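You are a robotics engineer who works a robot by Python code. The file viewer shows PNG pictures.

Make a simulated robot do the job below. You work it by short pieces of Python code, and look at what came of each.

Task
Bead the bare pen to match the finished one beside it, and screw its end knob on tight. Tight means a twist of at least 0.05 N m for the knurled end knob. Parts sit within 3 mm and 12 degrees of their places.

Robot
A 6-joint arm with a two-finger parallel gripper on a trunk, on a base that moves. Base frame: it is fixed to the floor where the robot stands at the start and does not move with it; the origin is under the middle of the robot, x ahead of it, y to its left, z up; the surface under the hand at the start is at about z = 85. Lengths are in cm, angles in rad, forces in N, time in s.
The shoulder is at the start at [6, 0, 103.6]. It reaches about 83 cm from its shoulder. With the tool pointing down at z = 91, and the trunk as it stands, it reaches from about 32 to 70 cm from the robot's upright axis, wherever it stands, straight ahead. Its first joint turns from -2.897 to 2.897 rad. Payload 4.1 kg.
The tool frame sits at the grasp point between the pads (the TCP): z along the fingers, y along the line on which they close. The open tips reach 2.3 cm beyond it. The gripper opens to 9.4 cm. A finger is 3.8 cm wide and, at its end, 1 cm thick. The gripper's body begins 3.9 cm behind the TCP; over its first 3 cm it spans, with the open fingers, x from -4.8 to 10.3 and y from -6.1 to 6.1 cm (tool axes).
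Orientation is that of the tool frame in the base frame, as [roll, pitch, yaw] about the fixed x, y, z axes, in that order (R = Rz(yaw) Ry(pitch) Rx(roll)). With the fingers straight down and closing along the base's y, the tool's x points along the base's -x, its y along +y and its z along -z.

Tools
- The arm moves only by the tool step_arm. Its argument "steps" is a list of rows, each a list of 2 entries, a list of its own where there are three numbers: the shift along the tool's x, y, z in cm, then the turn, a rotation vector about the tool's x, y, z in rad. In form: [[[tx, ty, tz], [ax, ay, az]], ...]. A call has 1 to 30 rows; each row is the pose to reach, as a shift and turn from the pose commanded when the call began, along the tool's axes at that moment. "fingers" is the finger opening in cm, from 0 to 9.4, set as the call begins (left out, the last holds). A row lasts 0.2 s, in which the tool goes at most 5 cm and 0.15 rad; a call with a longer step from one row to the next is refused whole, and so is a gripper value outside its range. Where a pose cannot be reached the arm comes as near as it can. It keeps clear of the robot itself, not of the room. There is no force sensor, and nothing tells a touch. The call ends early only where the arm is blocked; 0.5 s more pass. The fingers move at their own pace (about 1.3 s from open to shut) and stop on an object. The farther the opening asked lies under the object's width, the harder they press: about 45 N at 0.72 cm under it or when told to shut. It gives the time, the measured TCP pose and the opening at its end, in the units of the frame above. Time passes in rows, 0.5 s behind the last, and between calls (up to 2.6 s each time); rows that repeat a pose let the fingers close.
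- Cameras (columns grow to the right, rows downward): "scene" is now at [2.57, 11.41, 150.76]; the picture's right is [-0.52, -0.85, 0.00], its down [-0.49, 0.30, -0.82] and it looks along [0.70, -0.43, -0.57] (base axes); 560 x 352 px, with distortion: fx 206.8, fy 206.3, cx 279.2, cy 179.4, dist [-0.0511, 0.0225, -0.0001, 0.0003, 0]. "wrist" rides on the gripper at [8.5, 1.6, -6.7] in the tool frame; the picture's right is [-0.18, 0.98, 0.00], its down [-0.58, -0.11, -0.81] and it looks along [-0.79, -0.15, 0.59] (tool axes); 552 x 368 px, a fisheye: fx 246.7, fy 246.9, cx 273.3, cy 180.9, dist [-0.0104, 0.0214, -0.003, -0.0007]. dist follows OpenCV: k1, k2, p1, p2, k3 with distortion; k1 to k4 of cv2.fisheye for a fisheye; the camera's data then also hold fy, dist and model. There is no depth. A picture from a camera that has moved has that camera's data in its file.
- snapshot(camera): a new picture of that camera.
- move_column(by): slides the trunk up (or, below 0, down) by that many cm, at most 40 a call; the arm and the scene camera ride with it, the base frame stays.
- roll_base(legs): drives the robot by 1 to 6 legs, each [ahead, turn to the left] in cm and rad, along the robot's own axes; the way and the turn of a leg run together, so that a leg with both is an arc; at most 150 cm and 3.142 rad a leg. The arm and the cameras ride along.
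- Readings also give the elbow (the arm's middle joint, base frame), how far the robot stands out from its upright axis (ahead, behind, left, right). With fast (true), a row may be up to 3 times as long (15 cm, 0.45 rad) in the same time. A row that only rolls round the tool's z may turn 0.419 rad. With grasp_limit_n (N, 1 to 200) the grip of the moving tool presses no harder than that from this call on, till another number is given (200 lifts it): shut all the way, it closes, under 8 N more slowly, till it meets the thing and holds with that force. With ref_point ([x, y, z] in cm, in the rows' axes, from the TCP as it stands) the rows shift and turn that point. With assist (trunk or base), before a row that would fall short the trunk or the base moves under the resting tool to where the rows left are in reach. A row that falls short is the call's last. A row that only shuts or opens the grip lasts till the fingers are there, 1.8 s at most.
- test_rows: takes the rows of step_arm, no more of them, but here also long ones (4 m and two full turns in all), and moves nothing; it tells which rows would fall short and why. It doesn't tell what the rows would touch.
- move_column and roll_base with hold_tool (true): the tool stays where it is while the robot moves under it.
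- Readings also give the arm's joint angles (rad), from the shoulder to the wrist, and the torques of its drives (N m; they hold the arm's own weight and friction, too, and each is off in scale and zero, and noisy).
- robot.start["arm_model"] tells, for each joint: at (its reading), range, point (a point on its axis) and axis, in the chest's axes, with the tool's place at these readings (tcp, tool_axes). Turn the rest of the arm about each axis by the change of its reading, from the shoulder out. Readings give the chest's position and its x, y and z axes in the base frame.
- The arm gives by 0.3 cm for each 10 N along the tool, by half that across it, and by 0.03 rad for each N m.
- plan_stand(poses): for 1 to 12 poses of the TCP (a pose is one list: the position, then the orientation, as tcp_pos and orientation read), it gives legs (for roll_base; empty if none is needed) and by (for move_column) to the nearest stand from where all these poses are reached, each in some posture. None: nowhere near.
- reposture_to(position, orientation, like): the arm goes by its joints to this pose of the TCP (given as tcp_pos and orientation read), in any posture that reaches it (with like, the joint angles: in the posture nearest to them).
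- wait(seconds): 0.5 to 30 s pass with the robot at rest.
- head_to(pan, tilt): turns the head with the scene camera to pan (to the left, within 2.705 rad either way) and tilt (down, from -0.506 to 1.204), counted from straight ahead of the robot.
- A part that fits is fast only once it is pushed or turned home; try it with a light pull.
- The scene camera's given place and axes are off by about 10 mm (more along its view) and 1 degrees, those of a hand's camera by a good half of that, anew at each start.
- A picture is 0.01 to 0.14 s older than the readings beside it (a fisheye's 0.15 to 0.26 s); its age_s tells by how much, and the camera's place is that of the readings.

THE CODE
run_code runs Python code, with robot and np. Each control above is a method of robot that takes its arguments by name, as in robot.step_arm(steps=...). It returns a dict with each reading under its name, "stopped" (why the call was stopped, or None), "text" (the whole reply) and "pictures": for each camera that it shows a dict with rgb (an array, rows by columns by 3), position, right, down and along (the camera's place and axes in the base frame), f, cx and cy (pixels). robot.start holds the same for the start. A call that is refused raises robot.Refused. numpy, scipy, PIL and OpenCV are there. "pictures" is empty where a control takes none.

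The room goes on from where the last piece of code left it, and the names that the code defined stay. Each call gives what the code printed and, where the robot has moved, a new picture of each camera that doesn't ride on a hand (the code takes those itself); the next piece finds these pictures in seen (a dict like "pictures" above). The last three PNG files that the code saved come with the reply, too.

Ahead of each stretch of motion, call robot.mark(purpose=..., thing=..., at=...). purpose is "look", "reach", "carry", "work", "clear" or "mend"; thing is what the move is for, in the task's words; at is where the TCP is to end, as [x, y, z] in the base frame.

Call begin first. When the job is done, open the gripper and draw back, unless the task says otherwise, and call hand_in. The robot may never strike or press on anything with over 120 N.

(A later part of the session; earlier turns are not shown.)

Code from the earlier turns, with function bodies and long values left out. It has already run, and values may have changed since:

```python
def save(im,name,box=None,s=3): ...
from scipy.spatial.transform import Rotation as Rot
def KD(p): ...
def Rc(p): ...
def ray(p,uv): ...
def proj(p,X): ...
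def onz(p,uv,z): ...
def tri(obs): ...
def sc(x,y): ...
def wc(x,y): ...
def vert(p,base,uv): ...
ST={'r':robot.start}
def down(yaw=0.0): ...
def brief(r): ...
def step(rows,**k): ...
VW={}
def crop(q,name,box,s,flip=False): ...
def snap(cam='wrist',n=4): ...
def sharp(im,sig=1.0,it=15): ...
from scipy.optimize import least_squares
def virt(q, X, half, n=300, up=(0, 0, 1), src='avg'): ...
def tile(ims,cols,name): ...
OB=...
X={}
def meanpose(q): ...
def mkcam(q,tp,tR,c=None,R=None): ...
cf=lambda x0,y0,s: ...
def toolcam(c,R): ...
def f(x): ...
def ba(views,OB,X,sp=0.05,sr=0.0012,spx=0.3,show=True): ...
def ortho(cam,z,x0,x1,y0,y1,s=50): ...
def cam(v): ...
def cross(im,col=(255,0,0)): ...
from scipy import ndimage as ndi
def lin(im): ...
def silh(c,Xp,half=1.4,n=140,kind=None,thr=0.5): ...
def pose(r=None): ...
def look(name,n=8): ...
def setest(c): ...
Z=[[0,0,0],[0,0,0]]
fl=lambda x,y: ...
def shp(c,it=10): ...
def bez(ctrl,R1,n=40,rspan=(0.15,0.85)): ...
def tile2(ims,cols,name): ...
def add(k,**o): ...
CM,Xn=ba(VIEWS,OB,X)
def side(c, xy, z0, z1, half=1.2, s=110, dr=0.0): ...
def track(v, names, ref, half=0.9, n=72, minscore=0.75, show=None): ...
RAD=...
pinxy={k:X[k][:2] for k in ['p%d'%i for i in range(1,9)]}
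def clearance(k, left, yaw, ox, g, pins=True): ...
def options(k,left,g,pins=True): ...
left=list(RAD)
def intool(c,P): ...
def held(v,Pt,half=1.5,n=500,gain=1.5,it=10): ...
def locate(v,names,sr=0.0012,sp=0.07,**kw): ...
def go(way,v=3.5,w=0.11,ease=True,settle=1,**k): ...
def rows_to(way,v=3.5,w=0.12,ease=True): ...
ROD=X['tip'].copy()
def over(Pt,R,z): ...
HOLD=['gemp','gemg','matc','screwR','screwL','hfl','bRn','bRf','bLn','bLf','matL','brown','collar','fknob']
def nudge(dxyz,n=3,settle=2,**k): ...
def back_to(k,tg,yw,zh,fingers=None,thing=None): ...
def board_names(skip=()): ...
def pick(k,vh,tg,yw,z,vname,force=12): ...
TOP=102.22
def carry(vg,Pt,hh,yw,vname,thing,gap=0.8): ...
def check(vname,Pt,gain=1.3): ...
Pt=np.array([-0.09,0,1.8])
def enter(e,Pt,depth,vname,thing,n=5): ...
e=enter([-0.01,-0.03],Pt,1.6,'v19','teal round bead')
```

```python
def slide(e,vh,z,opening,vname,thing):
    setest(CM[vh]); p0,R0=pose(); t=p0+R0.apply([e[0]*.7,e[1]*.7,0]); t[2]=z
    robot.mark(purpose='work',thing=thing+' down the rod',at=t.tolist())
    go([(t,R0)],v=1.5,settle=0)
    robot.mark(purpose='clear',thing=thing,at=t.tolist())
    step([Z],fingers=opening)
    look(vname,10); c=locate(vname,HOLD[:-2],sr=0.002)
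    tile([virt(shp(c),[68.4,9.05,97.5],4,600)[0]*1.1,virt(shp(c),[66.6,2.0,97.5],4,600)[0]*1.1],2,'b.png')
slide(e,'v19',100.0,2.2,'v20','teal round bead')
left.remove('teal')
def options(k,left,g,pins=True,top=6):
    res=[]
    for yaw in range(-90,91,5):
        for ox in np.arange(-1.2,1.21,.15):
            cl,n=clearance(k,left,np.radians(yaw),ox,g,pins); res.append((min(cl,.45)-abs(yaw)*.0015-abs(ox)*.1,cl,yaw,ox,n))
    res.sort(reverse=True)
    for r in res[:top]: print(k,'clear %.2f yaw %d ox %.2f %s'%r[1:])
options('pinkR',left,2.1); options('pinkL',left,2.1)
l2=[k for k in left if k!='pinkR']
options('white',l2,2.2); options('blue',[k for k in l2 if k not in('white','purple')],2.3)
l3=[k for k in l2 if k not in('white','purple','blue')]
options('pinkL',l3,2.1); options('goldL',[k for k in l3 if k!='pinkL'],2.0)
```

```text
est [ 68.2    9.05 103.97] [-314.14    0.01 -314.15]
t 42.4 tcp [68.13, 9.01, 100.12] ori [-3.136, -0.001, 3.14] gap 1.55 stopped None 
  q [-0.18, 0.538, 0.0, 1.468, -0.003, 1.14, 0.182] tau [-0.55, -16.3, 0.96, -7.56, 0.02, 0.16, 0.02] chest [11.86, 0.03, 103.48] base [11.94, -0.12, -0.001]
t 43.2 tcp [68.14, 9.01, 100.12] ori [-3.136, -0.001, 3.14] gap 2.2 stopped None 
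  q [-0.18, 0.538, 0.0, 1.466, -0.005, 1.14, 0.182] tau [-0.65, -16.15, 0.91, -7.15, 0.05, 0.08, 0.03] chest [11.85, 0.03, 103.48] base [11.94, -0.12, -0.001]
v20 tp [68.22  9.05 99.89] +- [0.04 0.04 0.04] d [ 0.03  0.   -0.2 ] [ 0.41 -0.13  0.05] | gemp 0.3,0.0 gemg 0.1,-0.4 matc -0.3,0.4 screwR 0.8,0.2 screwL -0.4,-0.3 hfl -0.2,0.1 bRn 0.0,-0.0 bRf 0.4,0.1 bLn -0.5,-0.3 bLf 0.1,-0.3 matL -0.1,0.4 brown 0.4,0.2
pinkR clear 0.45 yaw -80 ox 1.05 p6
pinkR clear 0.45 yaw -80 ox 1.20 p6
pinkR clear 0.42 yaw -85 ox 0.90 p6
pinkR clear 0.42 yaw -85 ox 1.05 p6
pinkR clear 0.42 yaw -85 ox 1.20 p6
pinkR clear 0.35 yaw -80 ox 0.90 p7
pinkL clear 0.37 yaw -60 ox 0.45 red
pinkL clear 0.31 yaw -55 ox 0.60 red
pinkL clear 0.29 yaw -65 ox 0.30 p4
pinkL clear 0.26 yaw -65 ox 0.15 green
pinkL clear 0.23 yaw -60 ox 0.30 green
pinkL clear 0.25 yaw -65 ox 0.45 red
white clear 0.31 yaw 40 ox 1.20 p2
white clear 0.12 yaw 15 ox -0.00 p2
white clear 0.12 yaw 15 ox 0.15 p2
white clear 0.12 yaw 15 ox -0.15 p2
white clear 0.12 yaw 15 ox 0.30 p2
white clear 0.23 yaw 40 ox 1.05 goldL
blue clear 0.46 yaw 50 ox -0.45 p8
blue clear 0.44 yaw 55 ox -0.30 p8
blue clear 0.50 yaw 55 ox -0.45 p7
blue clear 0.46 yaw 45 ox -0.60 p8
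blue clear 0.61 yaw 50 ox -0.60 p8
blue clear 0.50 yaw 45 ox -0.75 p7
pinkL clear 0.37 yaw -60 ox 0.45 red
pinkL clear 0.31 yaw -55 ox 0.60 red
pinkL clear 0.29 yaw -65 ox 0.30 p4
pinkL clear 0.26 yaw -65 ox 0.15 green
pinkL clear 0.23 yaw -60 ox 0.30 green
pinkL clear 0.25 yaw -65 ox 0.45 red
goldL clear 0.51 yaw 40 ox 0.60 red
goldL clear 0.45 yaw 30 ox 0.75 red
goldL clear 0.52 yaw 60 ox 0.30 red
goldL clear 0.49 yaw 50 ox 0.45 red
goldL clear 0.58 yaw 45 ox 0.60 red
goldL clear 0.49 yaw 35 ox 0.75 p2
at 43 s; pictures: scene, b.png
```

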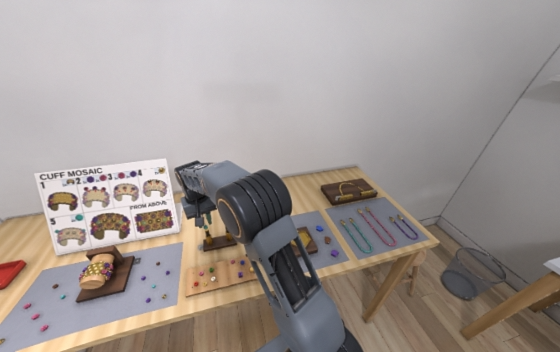

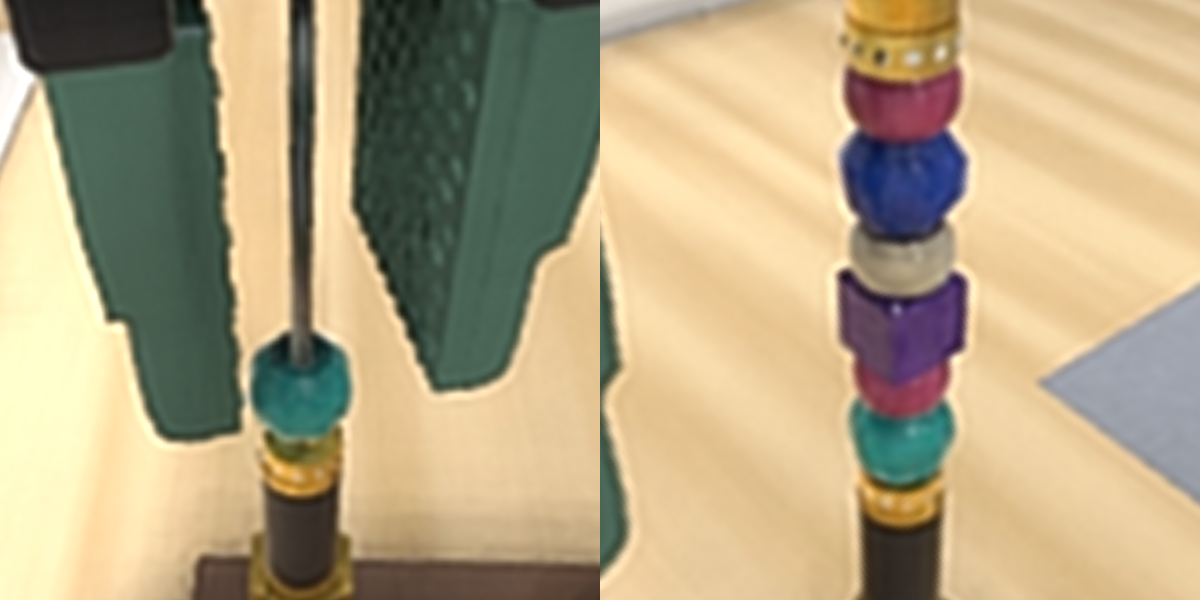

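```python
def table(k,left,g,yaws,oxs):
    print('     ',' '.join('%11.2f'%o for o in oxs))
    for yaw in yaws: print('%5d'%yaw,' '.join('%5.2f %-5s'%(lambda a:(a[0],a[1][:5]))(clearance(k,left,np.radians(yaw),ox,g)) for ox in oxs))
table('pinkR',left,2.0,range(-90,91,10),[-1.4,-1.2,-.9,-.6,-.3,0,.3,.6,.9,1.2])
table('pinkL',left,2.0,range(-80,91,10),[-1.4,-1.2,-.9,-.6,-.3,0,.3,.6,.9,1.2])
```

```text
-1.40       -1.20       -0.90       -0.60       -0.30        0.00        0.30        0.60        0.90        1.20
  -90 -0.60 blue  -0.60 blue  -0.60 blue  -0.46 blue  -0.19 blue  -0.10 p7    -0.00 p7     0.24 p6     0.24 p6     0.24 p6   
  -80 -0.15 blue  -0.15 blue  -0.15 blue  -0.15 blue  -0.13 blue  -0.10 p7    -0.10 p7     0.05 p7     0.35 p7     0.45 p6   
  -70 -0.10 p7    -0.10 p7    -0.10 p7    -0.10 p7    -0.10 p7    -0.10 p7    -0.10 p7    -0.10 p7     0.05 p7     0.10 p6   
  -60 -0.10 p7    -0.10 p7    -0.10 p7    -0.10 p7    -0.10 p7    -0.10 p6    -0.10 p6    -0.10 p6    -0.10 p6    -0.10 p6   
  -50 -0.02 p7    -0.02 p7    -0.02 p7    -0.02 p7    -0.02 p7    -0.10 p6    -0.10 p6    -0.10 p6    -0.10 p6    -0.10 p6   
  -40  0.03 p7     0.03 p7     0.03 p7     0.03 p7    -0.10 p6    -0.10 p6    -0.10 p6    -0.10 p6    -0.10 p6    -0.10 p6   
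  -30  0.02 p7     0.02 p7     0.02 p7    -0.10 p6    -0.10 p6    -0.10 p6    -0.10 p6    -0.10 p6    -0.10 p6    -0.10 p6   
  -20  0.04 p7    -0.06 p7    -0.10 p6    -0.10 p6    -0.10 p6    -0.10 p6    -0.10 p6    -0.10 p6    -0.10 p6    -0.10 p6   
  -10  0.02 p6    -0.10 p6    -0.10 p6    -0.10 p6    -0.10 p6    -0.10 p6    -0.10 p6    -0.10 p6    -0.10 p6    -0.10 p6   
    0 -0.10 p6    -0.10 p6    -0.10 p6    -0.10 p6    -0.10 p6    -0.10 p6    -0.10 p6    -0.10 p6    -0.10 p6    -0.10 p6   
   10 -0.09 p6    -0.09 p6    -0.09 p6    -0.09 p6    -0.10 p7    -0.10 p7    -0.23 blue  -0.42 blue  -0.45 blue  -0.45 blue 
   20 -0.10 p6    -0.10 p6    -0.10 p6    -0.10 p6    -0.10 p6    -0.10 p6    -0.10 p6    -0.28 blue  -0.58 blue  -0.80 blue 
   30 -0.10 p6    -0.10 p6    -0.10 p6    -0.10 p6    -0.10 p6    -0.10 p6    -0.10 p6    -0.10 p6    -0.31 blue  -0.61 blue 
   40 -0.10 p6    -0.10 p6    -0.10 p6    -0.10 p6    -0.10 p6    -0.10 p6    -0.10 p6    -0.10 p6    -0.13 blue  -0.43 blue 
   50 -0.10 p6    -0.10 p6    -0.10 p6    -0.10 p6    -0.10 p6    -0.10 p6    -0.10 p6    -0.05 p6     0.11 blue  -0.12 blue 
   60 -0.10 p6    -0.10 p6    -0.10 p6    -0.10 p6    -0.10 p6    -0.10 p6    -0.10 p6     0.19 p6    -0.09 blue  -0.38 blue 
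   70 -0.10 p6    -0.10 p6    -0.10 p6    -0.10 p6    -0.10 p6    -0.10 p6    -0.10 p7    -0.10 p7    -0.24 blue  -0.54 blue 
   80 -0.10 p6    -0.10 p6    -0.10 p6    -0.10 p6    -0.10 p6    -0.10 p7    -0.10 p7    -0.18 blue  -0.48 blue  -0.78 blue 
   90  0.24 p6     0.24 p6     0.24 p6     0.24 p6    -0.00 p7    -0.10 p7    -0.19 blue  -0.46 blue  -0.60 blue  -0.60 blue 
            -1.40       -1.20       -0.90       -0.60       -0.30        0.00        0.30        0.60        0.90        1.20
  -80 -0.78 green -0.70 green -0.40 green -0.10 green  0.09 p5    -0.05 p4    -0.10 p4    -0.28 red   -0.40 red   -0.40 red  
  -70 -0.78 green -0.78 green -0.64 green -0.34 green -0.04 green  0.21 p4     0.21 p4    -0.04 red   -0.34 red   -0.64 red  
  -60 -0.65 green -0.65 green -0.65 green -0.61 green -0.35 green -0.06 green  0.24 green  0.22 red   -0.08 red   -0.38 red  
  -50 -0.23 green -0.23 green -0.23 green -0.23 green -0.23 green -0.16 green  0.03 green  0.22 p5     0.08 red   -0.22 red  
  -40 -0.10 p5    -0.10 p5    -0.10 p5    -0.10 p5    -0.10 p5    -0.10 p5    -0.10 p5     0.00 p5    -0.05 goldL -0.11 goldL
  -30 -0.10 p5    -0.10 p5    -0.10 p5    -0.10 p5    -0.10 p5    -0.10 p5    -0.10 p5    -0.10 p5    -0.01 goldL -0.31 goldL
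  -20 -0.10 p5    -0.10 p5    -0.10 p5    -0.10 p5    -0.10 p5    -0.10 p5    -0.10 p5    -0.10 p5    -0.11 red   -0.41 red  
  -10 -0.10 p5    -0.10 p5    -0.10 p5    -0.10 p5    -0.10 p5    -0.10 p5    -0.10 p5    -0.10 p5    -0.39 red   -0.68 red  
    0 -0.10 p5    -0.10 p5    -0.10 p5    -0.10 p5    -0.10 p5    -0.10 p5    -0.10 p5    -0.26 red   -0.33 red   -0.33 red  
   10 -0.10 p4    -0.10 p4    -0.10 p4    -0.10 p4    -0.10 p4    -0.10 p5    -0.10 p5    -0.10 p5    -0.10 p5    -0.10 p5   
   20 -0.10 p4    -0.10 p4    -0.10 p4    -0.10 p4    -0.10 p5    -0.10 p5    -0.10 p5    -0.10 p5    -0.10 p5    -0.10 p5   
   30 -0.10 p4    -0.10 p4    -0.10 p4    -0.10 p5    -0.10 p5    -0.13 green -0.17 green -0.17 green -0.17 green -0.32 goldL
   40 -0.10 p4    -0.10 p4    -0.10 p4    -0.10 p5    -0.10 p5    -0.10 green -0.38 green -0.57 green -0.58 green -0.58 green
   50  0.02 p5    -0.10 p5    -0.10 p5    -0.10 p5    -0.10 p5    -0.10 p5    -0.10 p5    -0.39 green -0.69 green -0.78 green
   60  0.24 p4     0.06 p5    -0.10 p5    -0.10 p5    -0.10 p5    -0.10 p5    -0.10 p5    -0.13 green -0.43 green -0.73 green
   70 -0.10 p4    -0.10 p4    -0.10 p4    -0.10 p5    -0.10 p5    -0.10 p5    -0.10 p5    -0.10 p5    -0.27 green -0.57 green
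   80 -0.10 p4    -0.10 p4    -0.10 p4    -0.10 p5    -0.10 p5    -0.10 p5    -0.10 p5    -0.10 p5    -0.10 p5    -0.15 green
   90 -0.10 p4    -0.10 p4    -0.10 p4    -0.10 p4    -0.10 p5    -0.10 p5    -0.10 p5    -0.10 p5    -0.25 green -0.54 green
at 43 s; pictures: none, as the robot has not moved
```

```python
def hand_clear(pos,R,g=2.4,rod=True):
    # least distance of body and fingers from the two pens
    best=1e9
    for xy,r_,z0,z1 in [((66.6,2.0),.95,86,103.25),((68.4,9.07),.9,86,102.25)]:
        zs=np.linspace(z0,z1,40); P=R.inv().apply(np.c_[np.full(40,xy[0]),np.full(40,xy[1]),zs]-pos)
        for lo,hi,isf in [((-4.8,-6.1,-7),(10.3,6.1,-3.9),0),((-5.5,-6.6,-25),(11,6.6,-7),0),((-1.9,-g/2-1.5,-3.9),(1.9,g/2+1.5,2.3),1)]:
            if isf and not rod and xy[1]>5: continue
            d=np.maximum(np.maximum(np.array(lo)-P,P-np.array(hi)),0)
            best=min(best,np.hypot(np.maximum(np.hypot(d[:,0],d[:,1])-r_,0),d[:,2]).min())
    return best
def back_to(tg,yw,zh,fingers=None,thing=None,run=True):
    p0,R0=pose(); f0=R0.apply([-1,0,0]); f0[2]=0
    zt=max(p0[2],100.0)
    way=bez([np.r_[(p0-8*f0)[:2],zt+2],[tg[0]-.5,tg[1],zt+4],[tg[0],tg[1],98],[tg[0],tg[1],zh]],down(yw),rspan=(0.1,0.85))
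    cl=[hand_clear(a,b,rod=np.linalg.norm(a[:2]-p0[:2])>4) for a,b in way]; print('clearance',np.round(cl[::3],1),min(cl)); assert min(cl)>0.55
    robot.mark(purpose='reach',thing=thing,at=[float(tg[0]),float(tg[1]),88.3])
    kw={} if fingers is None else {'fingers':fingers}
    rows=rows_to(way,3.2,0.13); print(len(rows))
    return step(rows+[rows[-1]]*2,**kw)
def tgt(k,yw,ox,oy=0): return X[k][:2]-ox*np.array([np.cos(yw),np.sin(yw)])+oy*np.array([-np.sin(yw),np.cos(yw)])
setest(CM['v20']); ST['est']=(ST['r'],np.array([68.2,9.04,100.05]),down(0))
yw=np.radians(-82); tg=tgt('pinkR',yw,1.0); print(tg,clearance('pinkR',left,yw,1.0,2.2))
back_to(tg,yw,90.2,thing='first pink bead')
q=look('v21',10); save(q['rgb'],'a.png',None,2.4)
c=locate('v21',board_names(['pinkR'])+['p1','p2','p6','p7','screwR','matc'],sr=0.002)
print(intool(c,X['pinkR']))
tile([cross(virt(shp(c),X[k],1.5,300)[0]*1.2) for k in ['pinkR','p6','p7','blue','purple','knob','screwR','gemp']],4,'b.png')
```

```text
est [68.22  9.05 99.89] [314.13  -0.03 314.16]
[56.67  5.5 ] (np.float64(0.5012741015617485), 'p7')
clearance [0.9 1.5 1.9 2.3 3.1 3.5 3.3 3.3 2.  1.7 1.5 1.8 1.8 1.8] 0.8995024804687346
21
t 47.9 tcp [56.75, 5.53, 90.07] ori [-3.141, 0.004, 1.709] gap 2.2 stopped None 
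  q [-0.145, 0.377, 0.0, 2.065, -0.005, 0.7, 1.581] tau [-0.76, -13.18, 0.98, -5.51, 0.04, 0.05, 0.04] chest [11.85, 0.03, 103.48] base [11.94, -0.12, -0.001]
v21 tp [56.99  5.65 89.9 ] +- [0.08 0.11 0.11] d [ 0.21  0.14 -0.19] [ 0.05 -0.    0.07] | purple 0.2,-0.2 screwR 0.9,-4.4
[-1.09 -0.33  3.68]
at 48 s; pictures: scene, a.png, b.png
```

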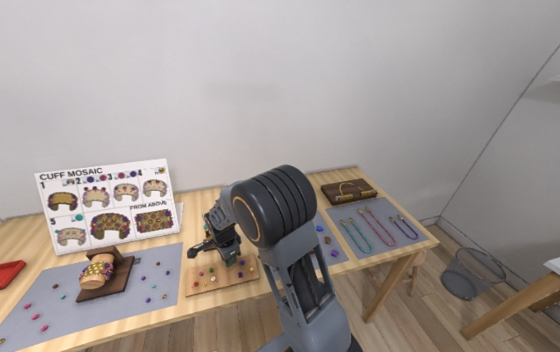

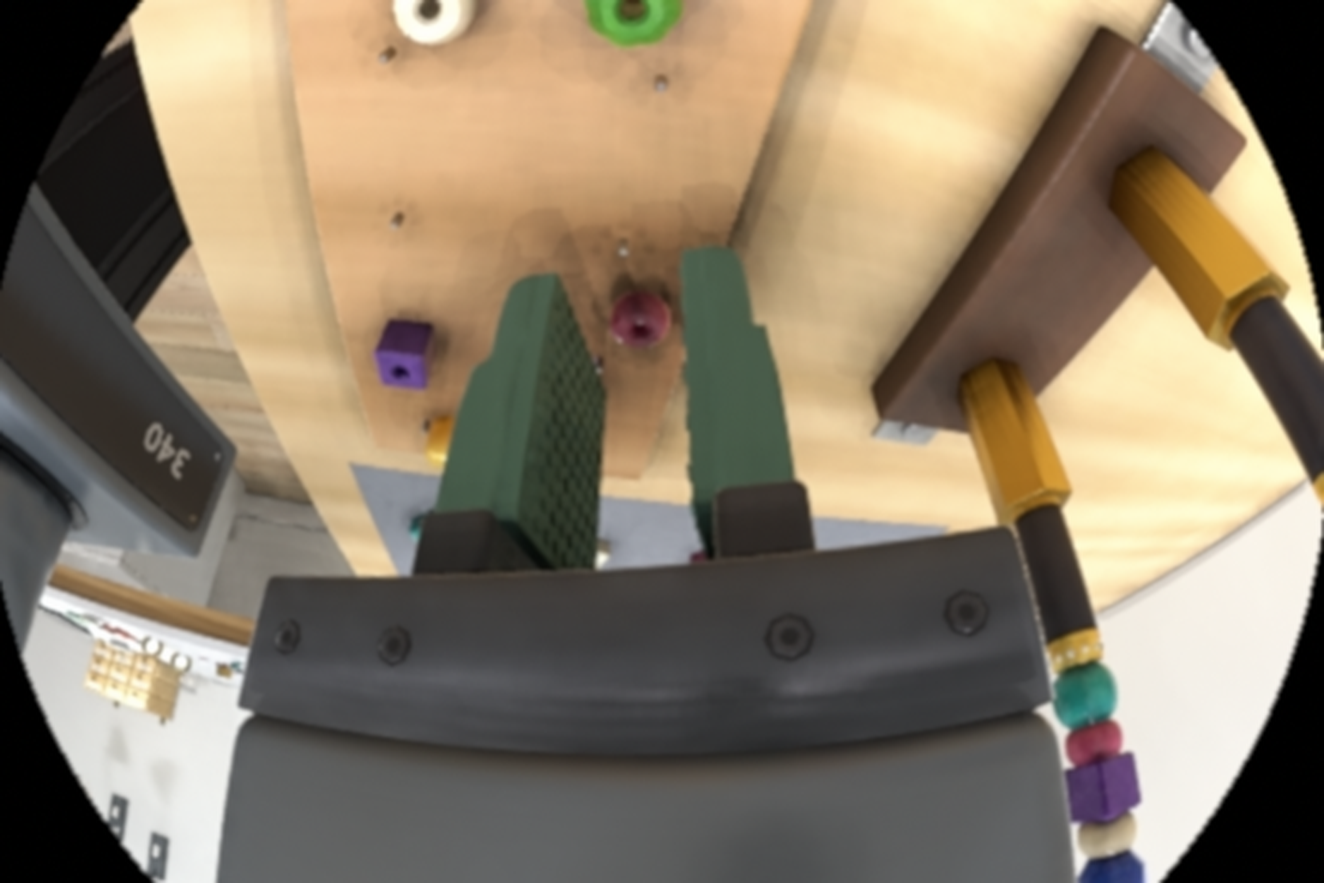

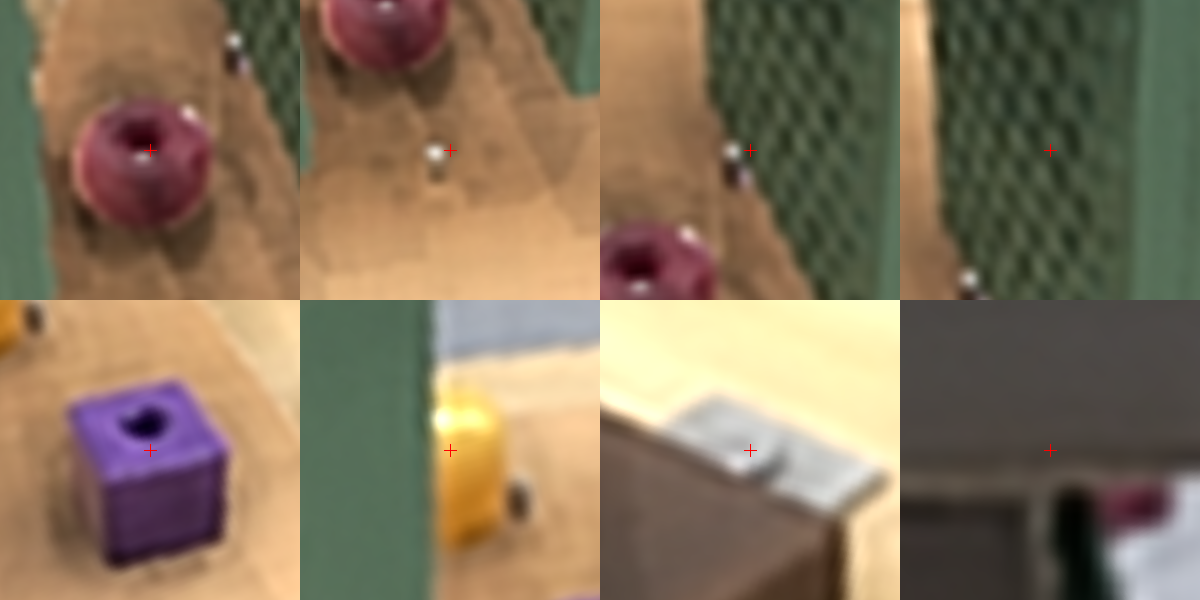

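```python
q=VW['v21']; CM.pop('v21')
c=cam('v21')
X['p9']=np.r_[pinxy['p9'],86.06]; X['p11']=np.r_[pinxy['p11'],86.06]
tile([cross(virt(shp(c),X[k],1.0,300)[0]*1.1) for k in ['pinkR','p1','p2','p9','p6','p7','p11','purple','hfl','bRf','bRn','bLn']],4,'b.png')
def vpick(v,k,x,y,half=1.0,n=300,c=None):
    im,uv,P=virt(c or cam(v),X[k] if isinstance(k,str) else k,half,n); x%=n;y%=n
    return np.array([ndi.map_coordinates(uv[...,i],[[y],[x]],order=1)[0] for i in range(2)],float)
```

```text
at 48 s; pictures: b.png
```

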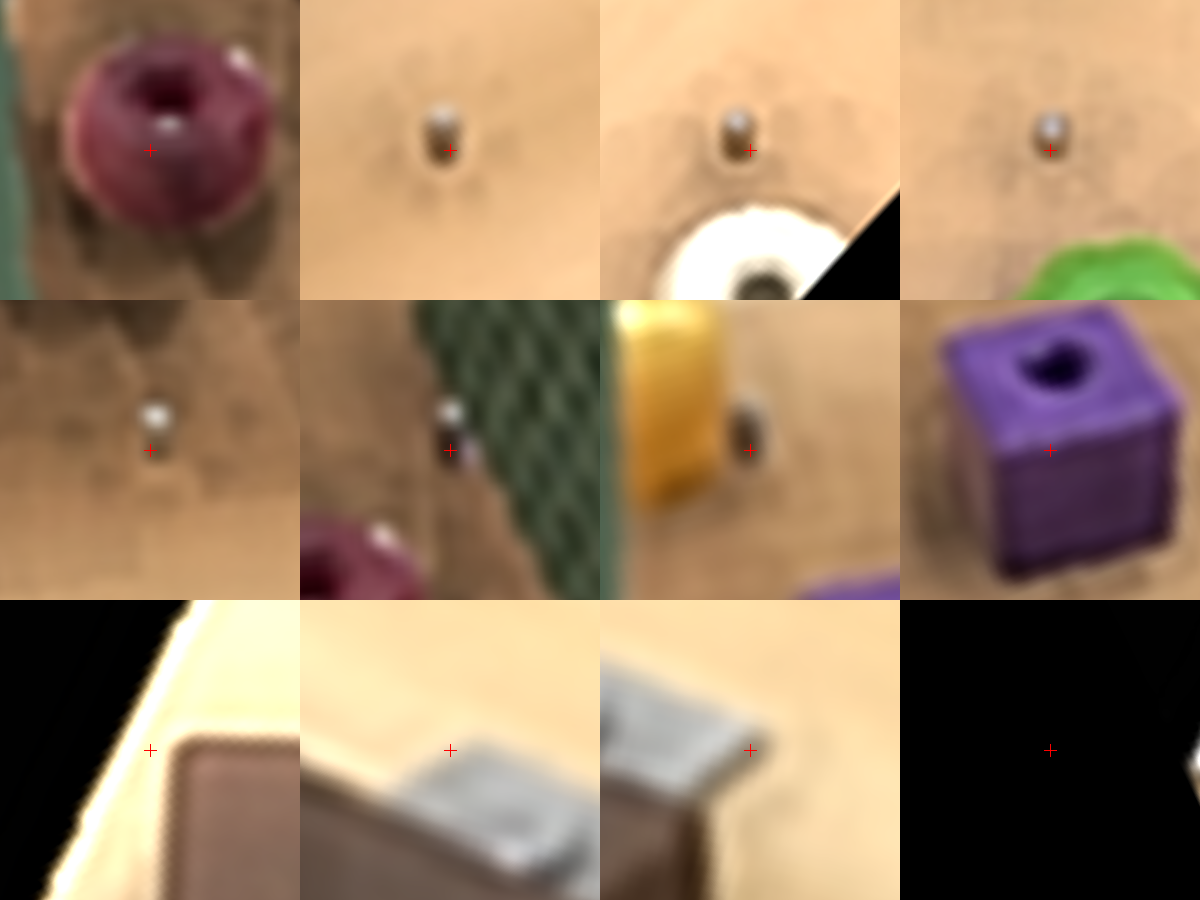

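```python
def fitpose(v,ob,sr=0.002,sp=0.08,sg=0.5):
    tp,tR=meanpose(VW[v]); ks=list(ob); P=np.array([X[k] for k in ks]); U=np.array([ob[k] for k in ks])
    def f(x):
        c=mkcam(VW[v],tp+x[:3],Rot.from_rotvec(x[3:])*tR)
        return np.r_[((proj(c,P)-U)/sg).ravel(),x[:3]/sp,x[3:]/sr]
    s=least_squares(f,np.zeros(6),loss='soft_l1',x_scale='jac'); c=mkcam(VW[v],tp+s.x[:3],Rot.from_rotvec(s.x[3:])*tR); CM[v]=c
    print(v,'tp',c['tp'],'d',s.x[:3],s.x[3:]*100,'|',' '.join('%s %.1f,%.1f'%(k,*(proj(c,X[k])-ob[k])) for k in ks)); return c
ob={k:vpick('v21',k,*u) for k,u in {'p1':(442,134),'p2':(737,135),'p9':(1051,136),'p6':(155,431),'p7':(451,432),'p11':(748,432),'purple':(1062,442),'bRf':(474,735),'bRn':(772,734)}.items()}
upk=vpick('v21','pinkR',170,133)
c=fitpose('v21',ob)
print(onz(c,upk,86.23),X['pinkR'])
u6=silh(CM['v6'],X['pinkR'])[0]
print(tri([(c,upk),(CM['v6'],u6),(CM['v1'],OB['pinkR']['v1'])]))
for k in['pinkR','p6','p7']: print(k,intool(c,X[k]))
for k in ob: OB.setdefault(k,{})['v21']=ob[k]
```

```text
v21 tp [56.83  5.62 90.04] d [ 0.05  0.1  -0.05] [0.06 0.   0.25] | p1 -0.2,-0.1 p2 0.1,-0.4 p9 -0.5,0.7 p6 0.2,-0.1 p7 -0.4,-0.1 p11 -0.2,-0.2 purple 1.1,1.4 bRf 0.4,-0.2 bRn 0.5,-0.2
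[56.72  4.52 86.23] [56.81  4.51 86.23]
(array([56.75,  4.52, 86.25]), [array([0.6, 0.3]), array([0.3, 0.2]), array([-0.1, -0.4])])
pinkR [-1.08 -0.17  3.82]
p6 [ 0.93 -0.17  3.99]
p7 [-2.58 -1.69  4.  ]
at 48 s; pictures: none, as the robot has not moved
```

```python
X['pinkR']=np.array([56.74,4.52,86.24])
def pick(k,vh,tg,yw,z,vname,names,force=12):
    setest(CM[vh]); 
    go([([tg[0],tg[1],z+0.9],down(yw)),([tg[0],tg[1],z],down(yw))],v=1.0,settle=0)
    step([Z],fingers=0,grasp_limit_n=force)
    look(vname,12); c=locate(vname,names,sr=0.002); Pt=intool(c,X[k]); print('in tool',Pt); return Pt
Pt=pick('pinkR','v21',tgt('pinkR',yw,.95),yw,88.26,'v22',['p1','p2','p9','p11','purple','bRf','bRn'])
tile([held('v22',[Pt[0],0,Pt[2]],gain=1.8)],1,'b.png'); save(VW['v22']['rgb'],'a.png',None,2.4)
```

```text
est [56.83  5.62 90.04] [314.16   0.4  171.17]
t 48.8 tcp [56.66, 5.43, 88.31] ori [-3.141, 0.004, 1.709] gap 2.2 stopped None 
  q [-0.141, 0.412, 0.0, 2.079, -0.005, 0.651, 1.58] tau [-1.0, -12.4, 1.02, -5.59, 0.07, -0.03, 0.08] chest [11.85, 0.03, 103.48] base [11.94, -0.12, -0.001]
t 50.0 tcp [56.63, 5.45, 88.27] ori [3.135, -0.002, 1.708] gap 1.32 stopped None 
  q [-0.14, 0.41, 0.0, 2.084, 0.005, 0.642, 1.567] tau [-0.73, -12.82, 0.96, -5.27, 0.03, 0.06, 0.04] chest [11.85, 0.03, 103.48] base [11.94, -0.12, -0.001]
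v22 tp [56.59  5.43 88.16] +- [0.01 0.02 0.03] d [-0.01  0.03 -0.13] [0.08 0.15 0.95] | p1 -1.3,-0.1 p2 5.5,5.2 p9 -0.1,-0.3 p11 -1.3,-0.4 purple 0.1,1.7 bRf 1.4,-0.9 bRn -0.0,0.0
in tool [-0.92  0.01  1.92]
at 50 s; pictures: scene, b.png, a.png
```

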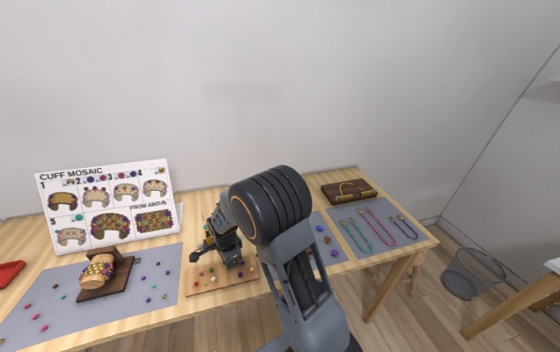

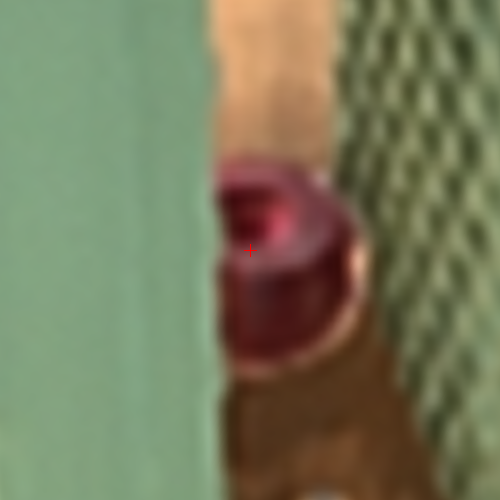

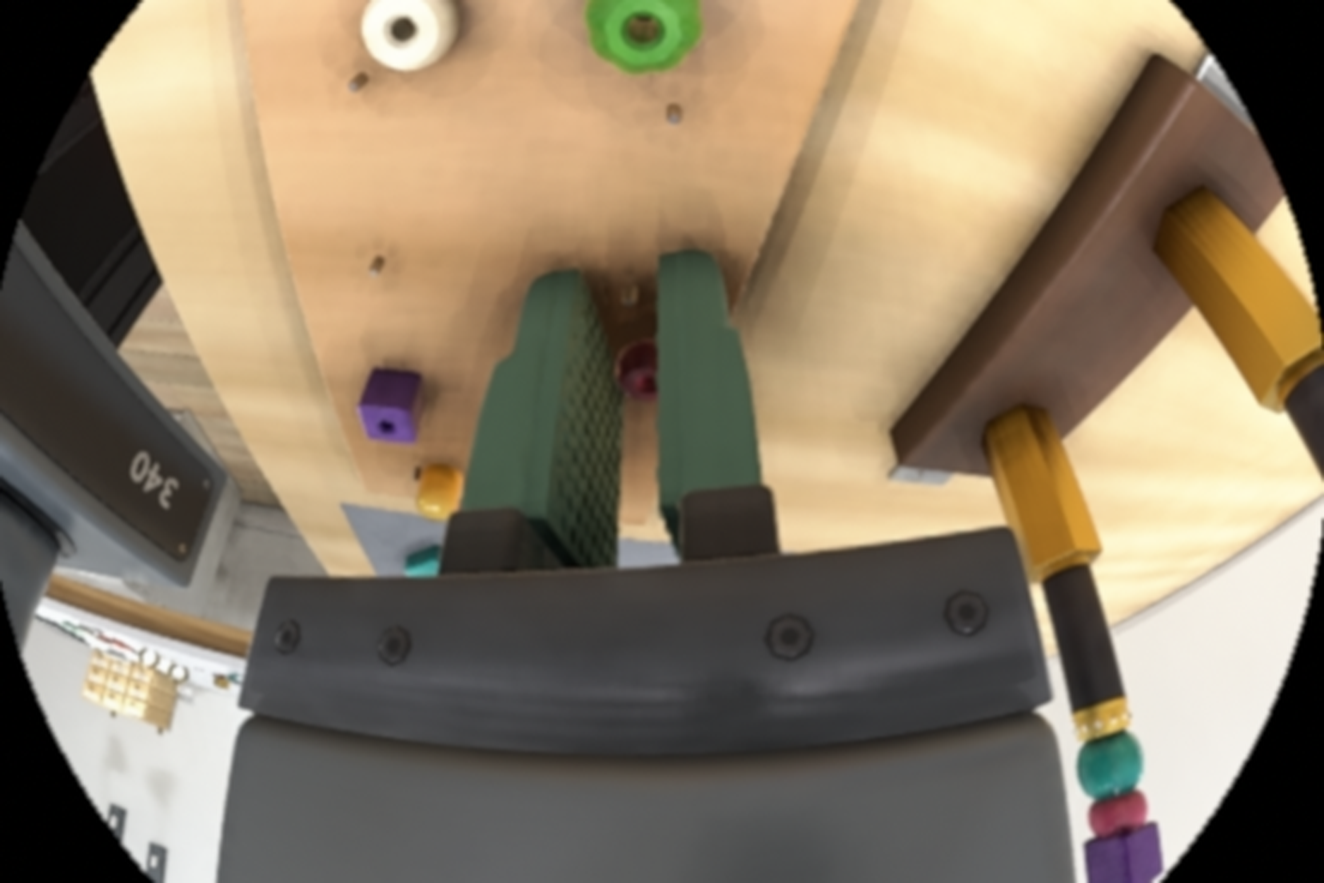

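```python
def refinePt(v,Pt,x,y,z=None,half=1.5,n=500,y0=None):
    # the silhouette's centre is at (x,y) of held(v,Pt); cut its ray with the bead's height in the hand
    c=mkcam(VW[v],np.zeros(3),down(0)); im,uv,P=virt(c,down(0).apply(Pt),half,n)
    p_=P[int(round(y)),int(round(x))]; o=c['position']; z=Pt[2] if z is None else z
    return down(0).inv().apply(o+(p_-o)*(-z-o[2])/(p_[2]-o[2]))
Pt=refinePt('v22',[Pt[0],0,Pt[2]],250,267,2.03); print(Pt)
def carry(est,Pt,hh,yw,vname,thing,gap=0.8):
    if est is not None: setest(est)
    p0,R0=pose()
    T=over(Pt,down(yw),TOP+gap+Pt[2]+hh)
    way=bez([[p0[0]-.3,p0[1],101],[max(p0[0]-1,54),(p0[1]+T[1])/2,111],T+[-2,(p0[1]-T[1])*.1,2.8],T],down(yw),rspan=(0.06,0.9))
    cl=[hand_clear(a,b,g=1.5) for a,b in way]; print('clearance',np.round(cl[::3],1),min(cl)); assert min(cl)>0.55
    robot.mark(purpose='carry',thing=thing,at=T.tolist())
    rows=rows_to(way,3.2,0.135); print(len(rows)); step(rows+[rows[-1]]*2)
    return check(vname,Pt)
e=carry(mkcam(VW['v22'],*meanpose(VW['v22'])),Pt,.42,np.radians(-15),'v23','first pink bead')
left.remove('pinkR')
save(VW['v23']['rgb'],'a.png',None,2.4)
```

```text
[-0.89  0.01  2.03]
est [56.6   5.39 88.29] [313.55  -0.14 170.91]
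clearance [2.  2.  1.7 2.  3.4 5.5 6.2 5.3 4.5 3.8 3.1 2.4 1.7 0.9] 0.9199999999999999
18
t 54.1 tcp [67.59, 9.31, 105.42] ori [-3.14, -0.007, 2.875] gap 1.32 stopped None 
  q [-0.183, 0.476, 0.0, 1.396, 0.003, 1.276, 0.449] tau [-0.55, -16.18, 0.98, -7.21, 0.05, -0.01, 0.04] chest [11.85, 0.03, 103.48] base [11.94, -0.12, -0.001]
v23 tp [ 67.65   9.39 105.4 ] +- [0.05 0.07 0.05] d [ 0.04  0.11 -0.04] [ 0.29 -0.14  0.32] | gemp 0.2,-0.2 gemg -0.1,-0.3 matc 0.1,0.1 screwR 0.2,0.4 screwL -0.5,0.1 hfl 0.2,-0.8 bRn -0.1,0.6 bRf 0.3,0.6 bLn -2.4,-0.6 bLf 0.8,-0.9 matL 0.1,1.3
rod - bead [ 0.08 -0.13  1.28]
at 54 s; pictures: scene, b.png, a.png
```

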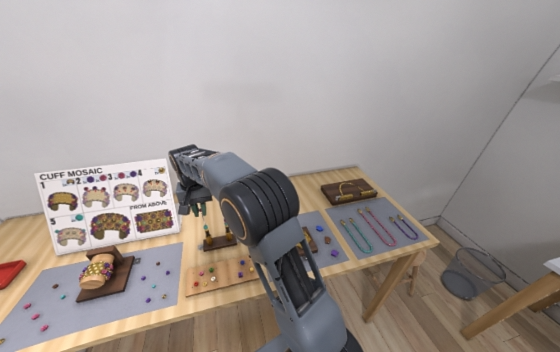

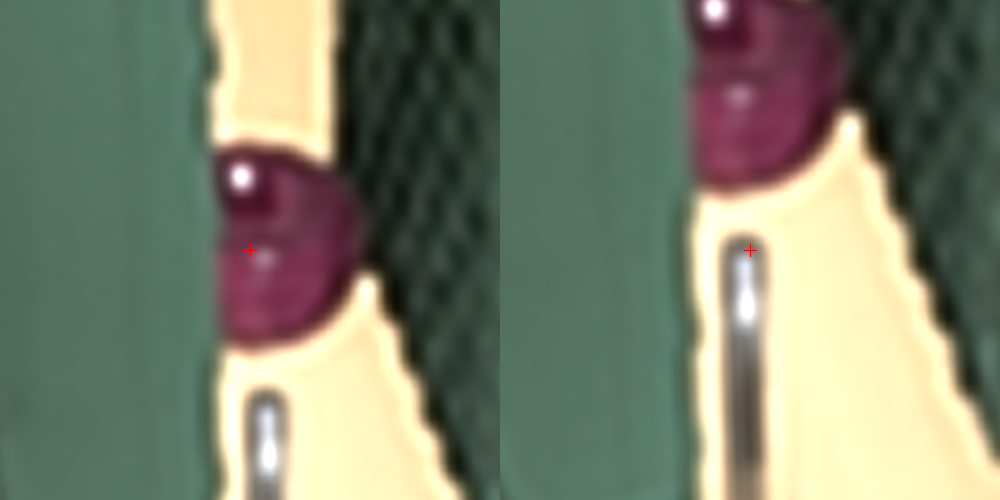

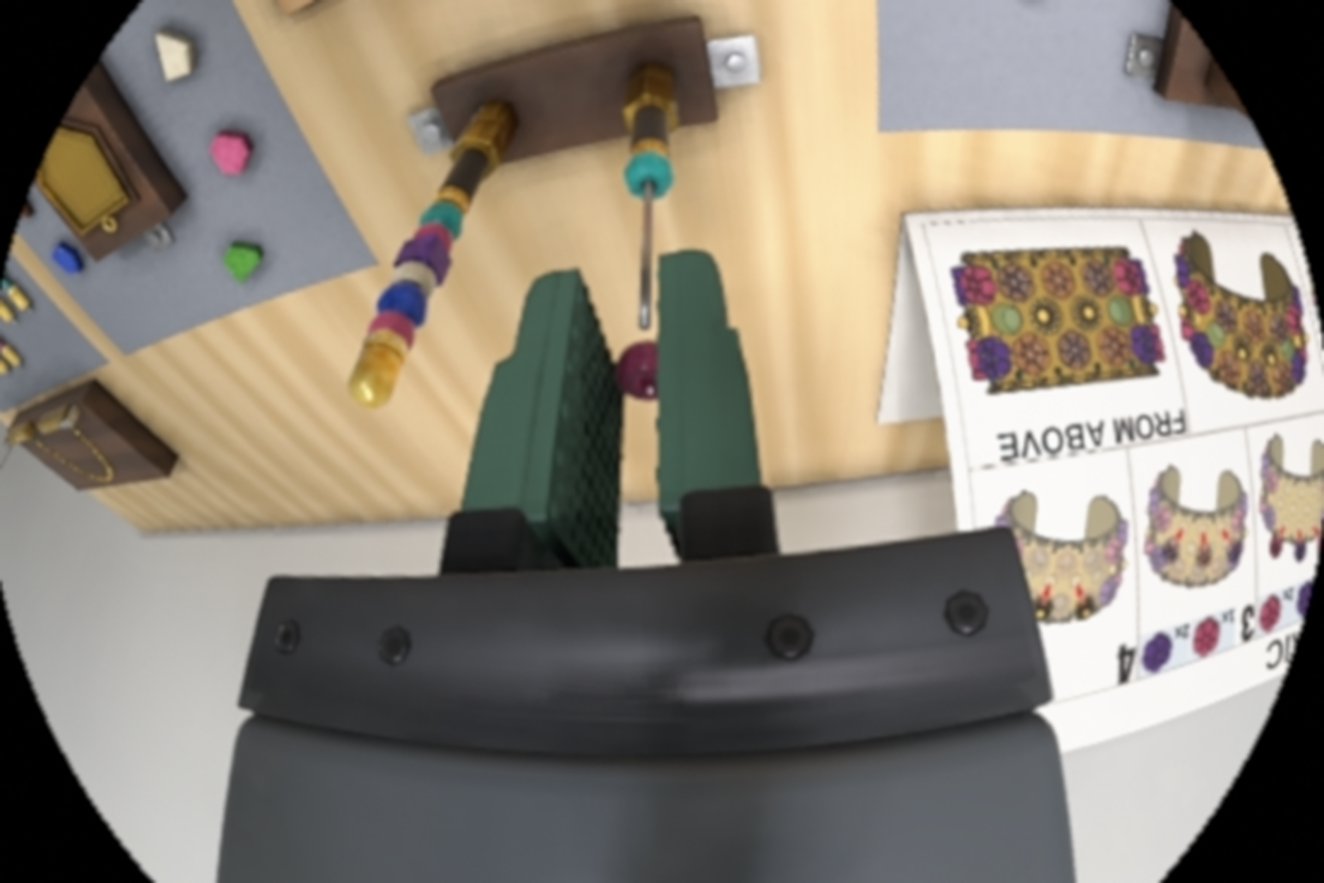

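```python
e=enter([0.08,-0.09],Pt,1.5,'v24','first pink bead')
```

```text
t 55.6 tcp [67.48, 9.22, 104.02] ori [-3.14, -0.007, 2.875] gap 1.32 stopped None 
  q [-0.183, 0.482, 0.0, 1.433, 0.003, 1.234, 0.449] tau [-0.76, -16.16, 0.99, -7.12, 0.06, -0.01, 0.06] chest [11.86, 0.03, 103.48] base [11.94, -0.12, -0.001]
v24 tp [ 67.55   9.38 103.92] +- [0.04 0.07 0.05] d [-0.01  0.19 -0.08] [ 0.27 -0.03  0.15] | gemp 0.2,-0.1 gemg -0.1,-0.4 matc -0.2,0.0 screwR 0.4,0.5 screwL -0.5,0.1 hfl 0.3,-0.9 bRn 0.0,0.4 bRf 0.2,0.4 bLn -2.6,-0.9 bLf 0.8,-1.1 matL 0.1,0.8
rod - bead [-0.   -0.08 -0.2 ]
at 56 s; pictures: scene, b.png
```

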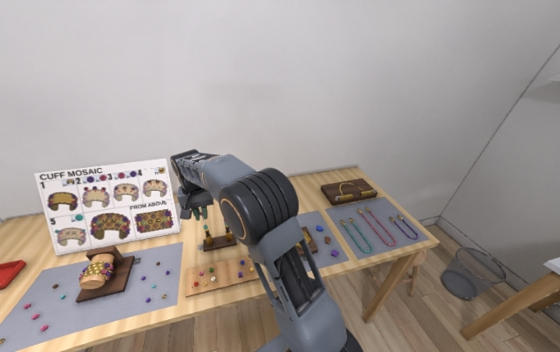

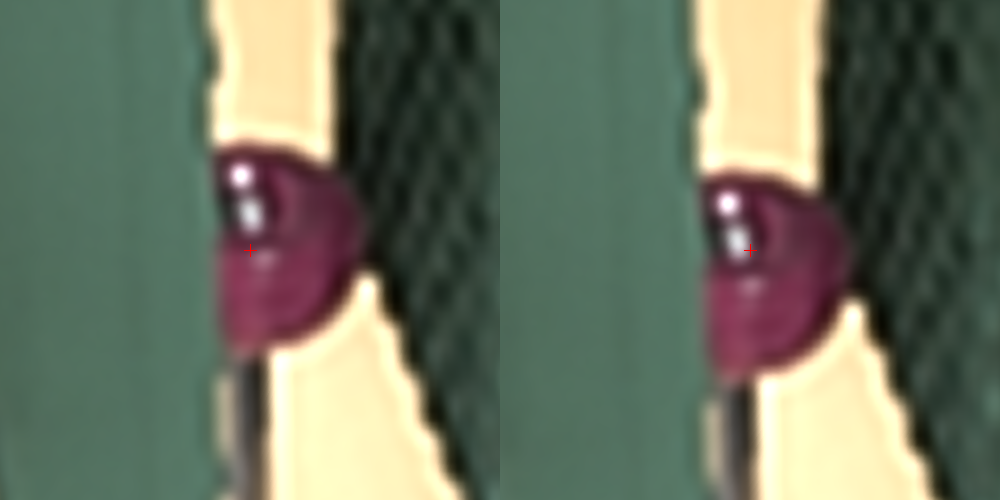

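```python
slide([0,0,0],'v24',100.0,2.2,'v25','first pink bead')
a=ortho(shp(CM['v6']),87.15,49.3,52.3,2.6,5.6,s=150); b=ortho(shp(CM['v21']),87.15,49.3,52.3,2.6,5.6,s=150); d=ortho(shp(CM['v16']),87.15,49.3,52.3,2.6,5.6,s=150)
f=ortho(shp(CM['v14']),98.0,65.1,68.1,.5,3.5,s=150)
tile([a[:449,:449],b[:449,:449],d[:449,:449],f[:449,:449]],2,'a.png')
```

```text
est [ 67.55   9.38 103.92] [313.98  -0.64 287.57]
t 56.7 tcp [67.46, 9.22, 100.01] ori [-3.14, -0.008, 2.875] gap 1.32 stopped None 
  q [-0.182, 0.518, 0.0, 1.497, 0.003, 1.133, 0.447] tau [-0.74, -16.27, 0.95, -7.09, 0.03, 0.02, 0.04] chest [11.86, 0.03, 103.48] base [11.94, -0.12, -0.001]
t 57.3 tcp [67.46, 9.22, 100.0] ori [-3.14, -0.007, 2.875] gap 2.2 stopped None 
  q [-0.182, 0.518, 0.0, 1.497, 0.003, 1.133, 0.447] tau [-0.69, -15.74, 1.02, -7.13, 0.05, 0.08, 0.04] chest [11.85, 0.03, 103.48] base [11.94, -0.12, -0.001]
v25 tp [67.53  9.24 99.88] +- [0.05 0.06 0.06] d [ 0.05  0.06 -0.09] [ 0.35 -0.19  0.14] | gemp 0.4,-0.4 gemg 0.2,-0.5 matc -0.4,0.3 screwR 0.8,0.1 screwL -0.4,-0.0 hfl 0.6,-1.0 bRn -0.2,0.6 bRf 0.4,0.4 bLn -2.7,-0.8 matL 0.3,1.4
at 57 s; pictures: scene, b.png, a.png
```

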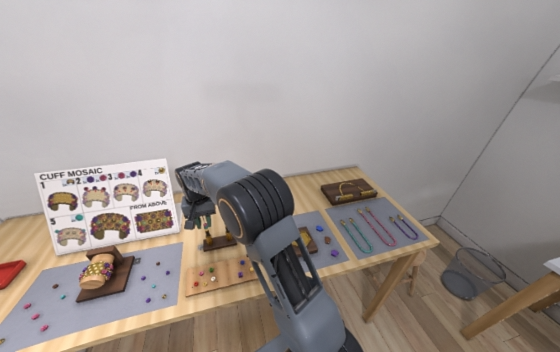

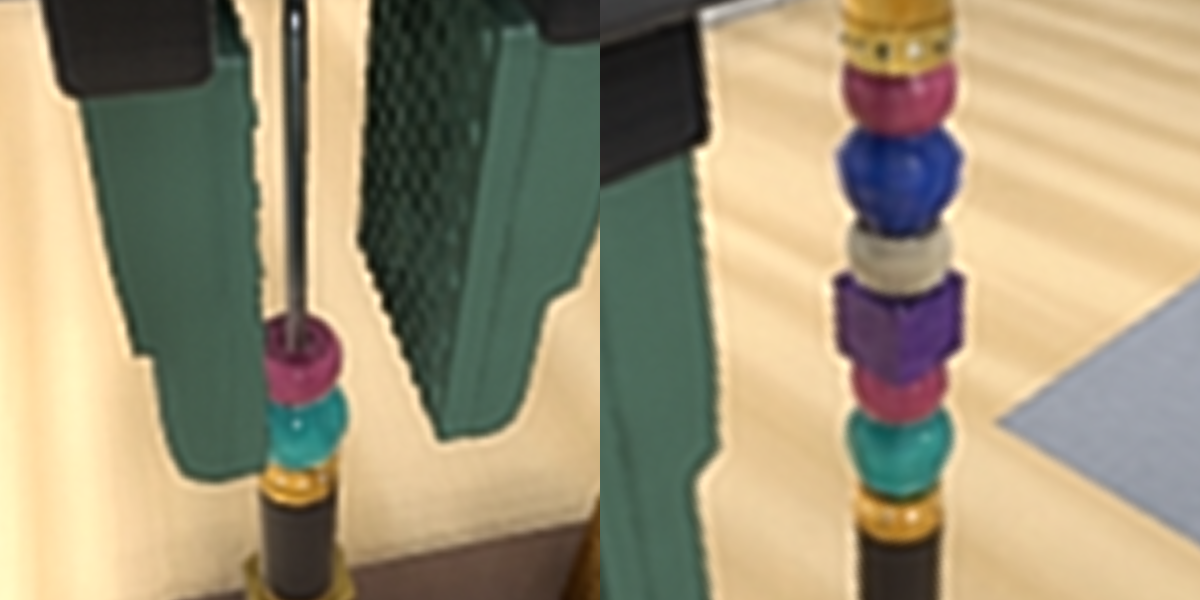

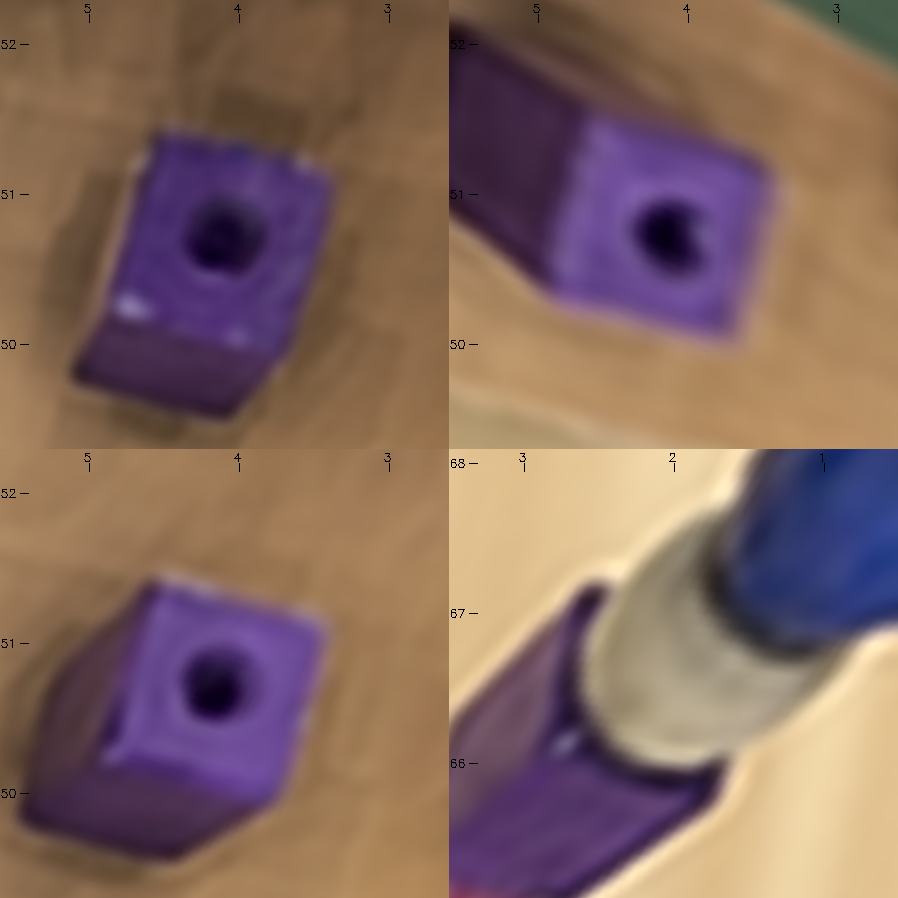

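```python
PUR=np.array([50.71,4.12,86.52])
setest(CM['v25']); yw=np.radians(-15)
back_to(PUR[:2],yw,90.3,thing='purple cube bead')
def names_b(skip=()): return [k for k in ['red','pinkL','knob','goldL','white','blue','purple','p1','p2','p3','p4','p5','p8','bc1','gemp','gemg','brown','matc','matL'] if (k not in RAD or k in left) and k not in skip]
q=look('v26',10); save(q['rgb'],'a.png',None,2.4)
c=locate('v26',names_b(['purple']),sr=0.002); print(intool(c,PUR))
tile([cross(virt(shp(c),PUR,1.5,500)[0]*1.2),ortho(shp(c),87.15,49.04,52.38,2.45,5.79,s=150)[:500,:500]],2,'b.png')
```

```text
est [67.53  9.24 99.88] [313.85  -0.6  287.57]
clearance [0.7 1.3 1.9 3.4 5.  6.3 7.5 8.4 8.9 9.1 9.3 9.4 9.4 9.4] 0.7198545750348919
13
t 60.4 tcp [50.59, 4.06, 90.54] ori [-3.135, 0.0, 2.88] gap 2.2 stopped None 
  q [-0.129, 0.216, 0.0, 2.295, -0.01, 0.632, 0.398] tau [-0.83, -10.45, 0.94, -4.98, 0.05, 0.02, 0.04] chest [11.84, 0.03, 103.48] base [11.94, -0.12, -0.001]
v26 tp [50.61  4.14 90.46] +- [0.03 0.03 0.03] d [-0.01  0.08 -0.07] [ 0.08 -0.02 -0.04] | red 0.1,-0.1 pinkL 0.2,0.0 goldL -0.5,0.3 white 0.1,-0.3 blue 0.3,-0.2 p3 0.0,-0.0 p4 0.4,-0.2 p5 -0.5,0.1 brown 0.1,0.1 matL -0.6,0.0
[-0.1   0.03  3.94]
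at 60 s; pictures: scene, a.png, b.png
```

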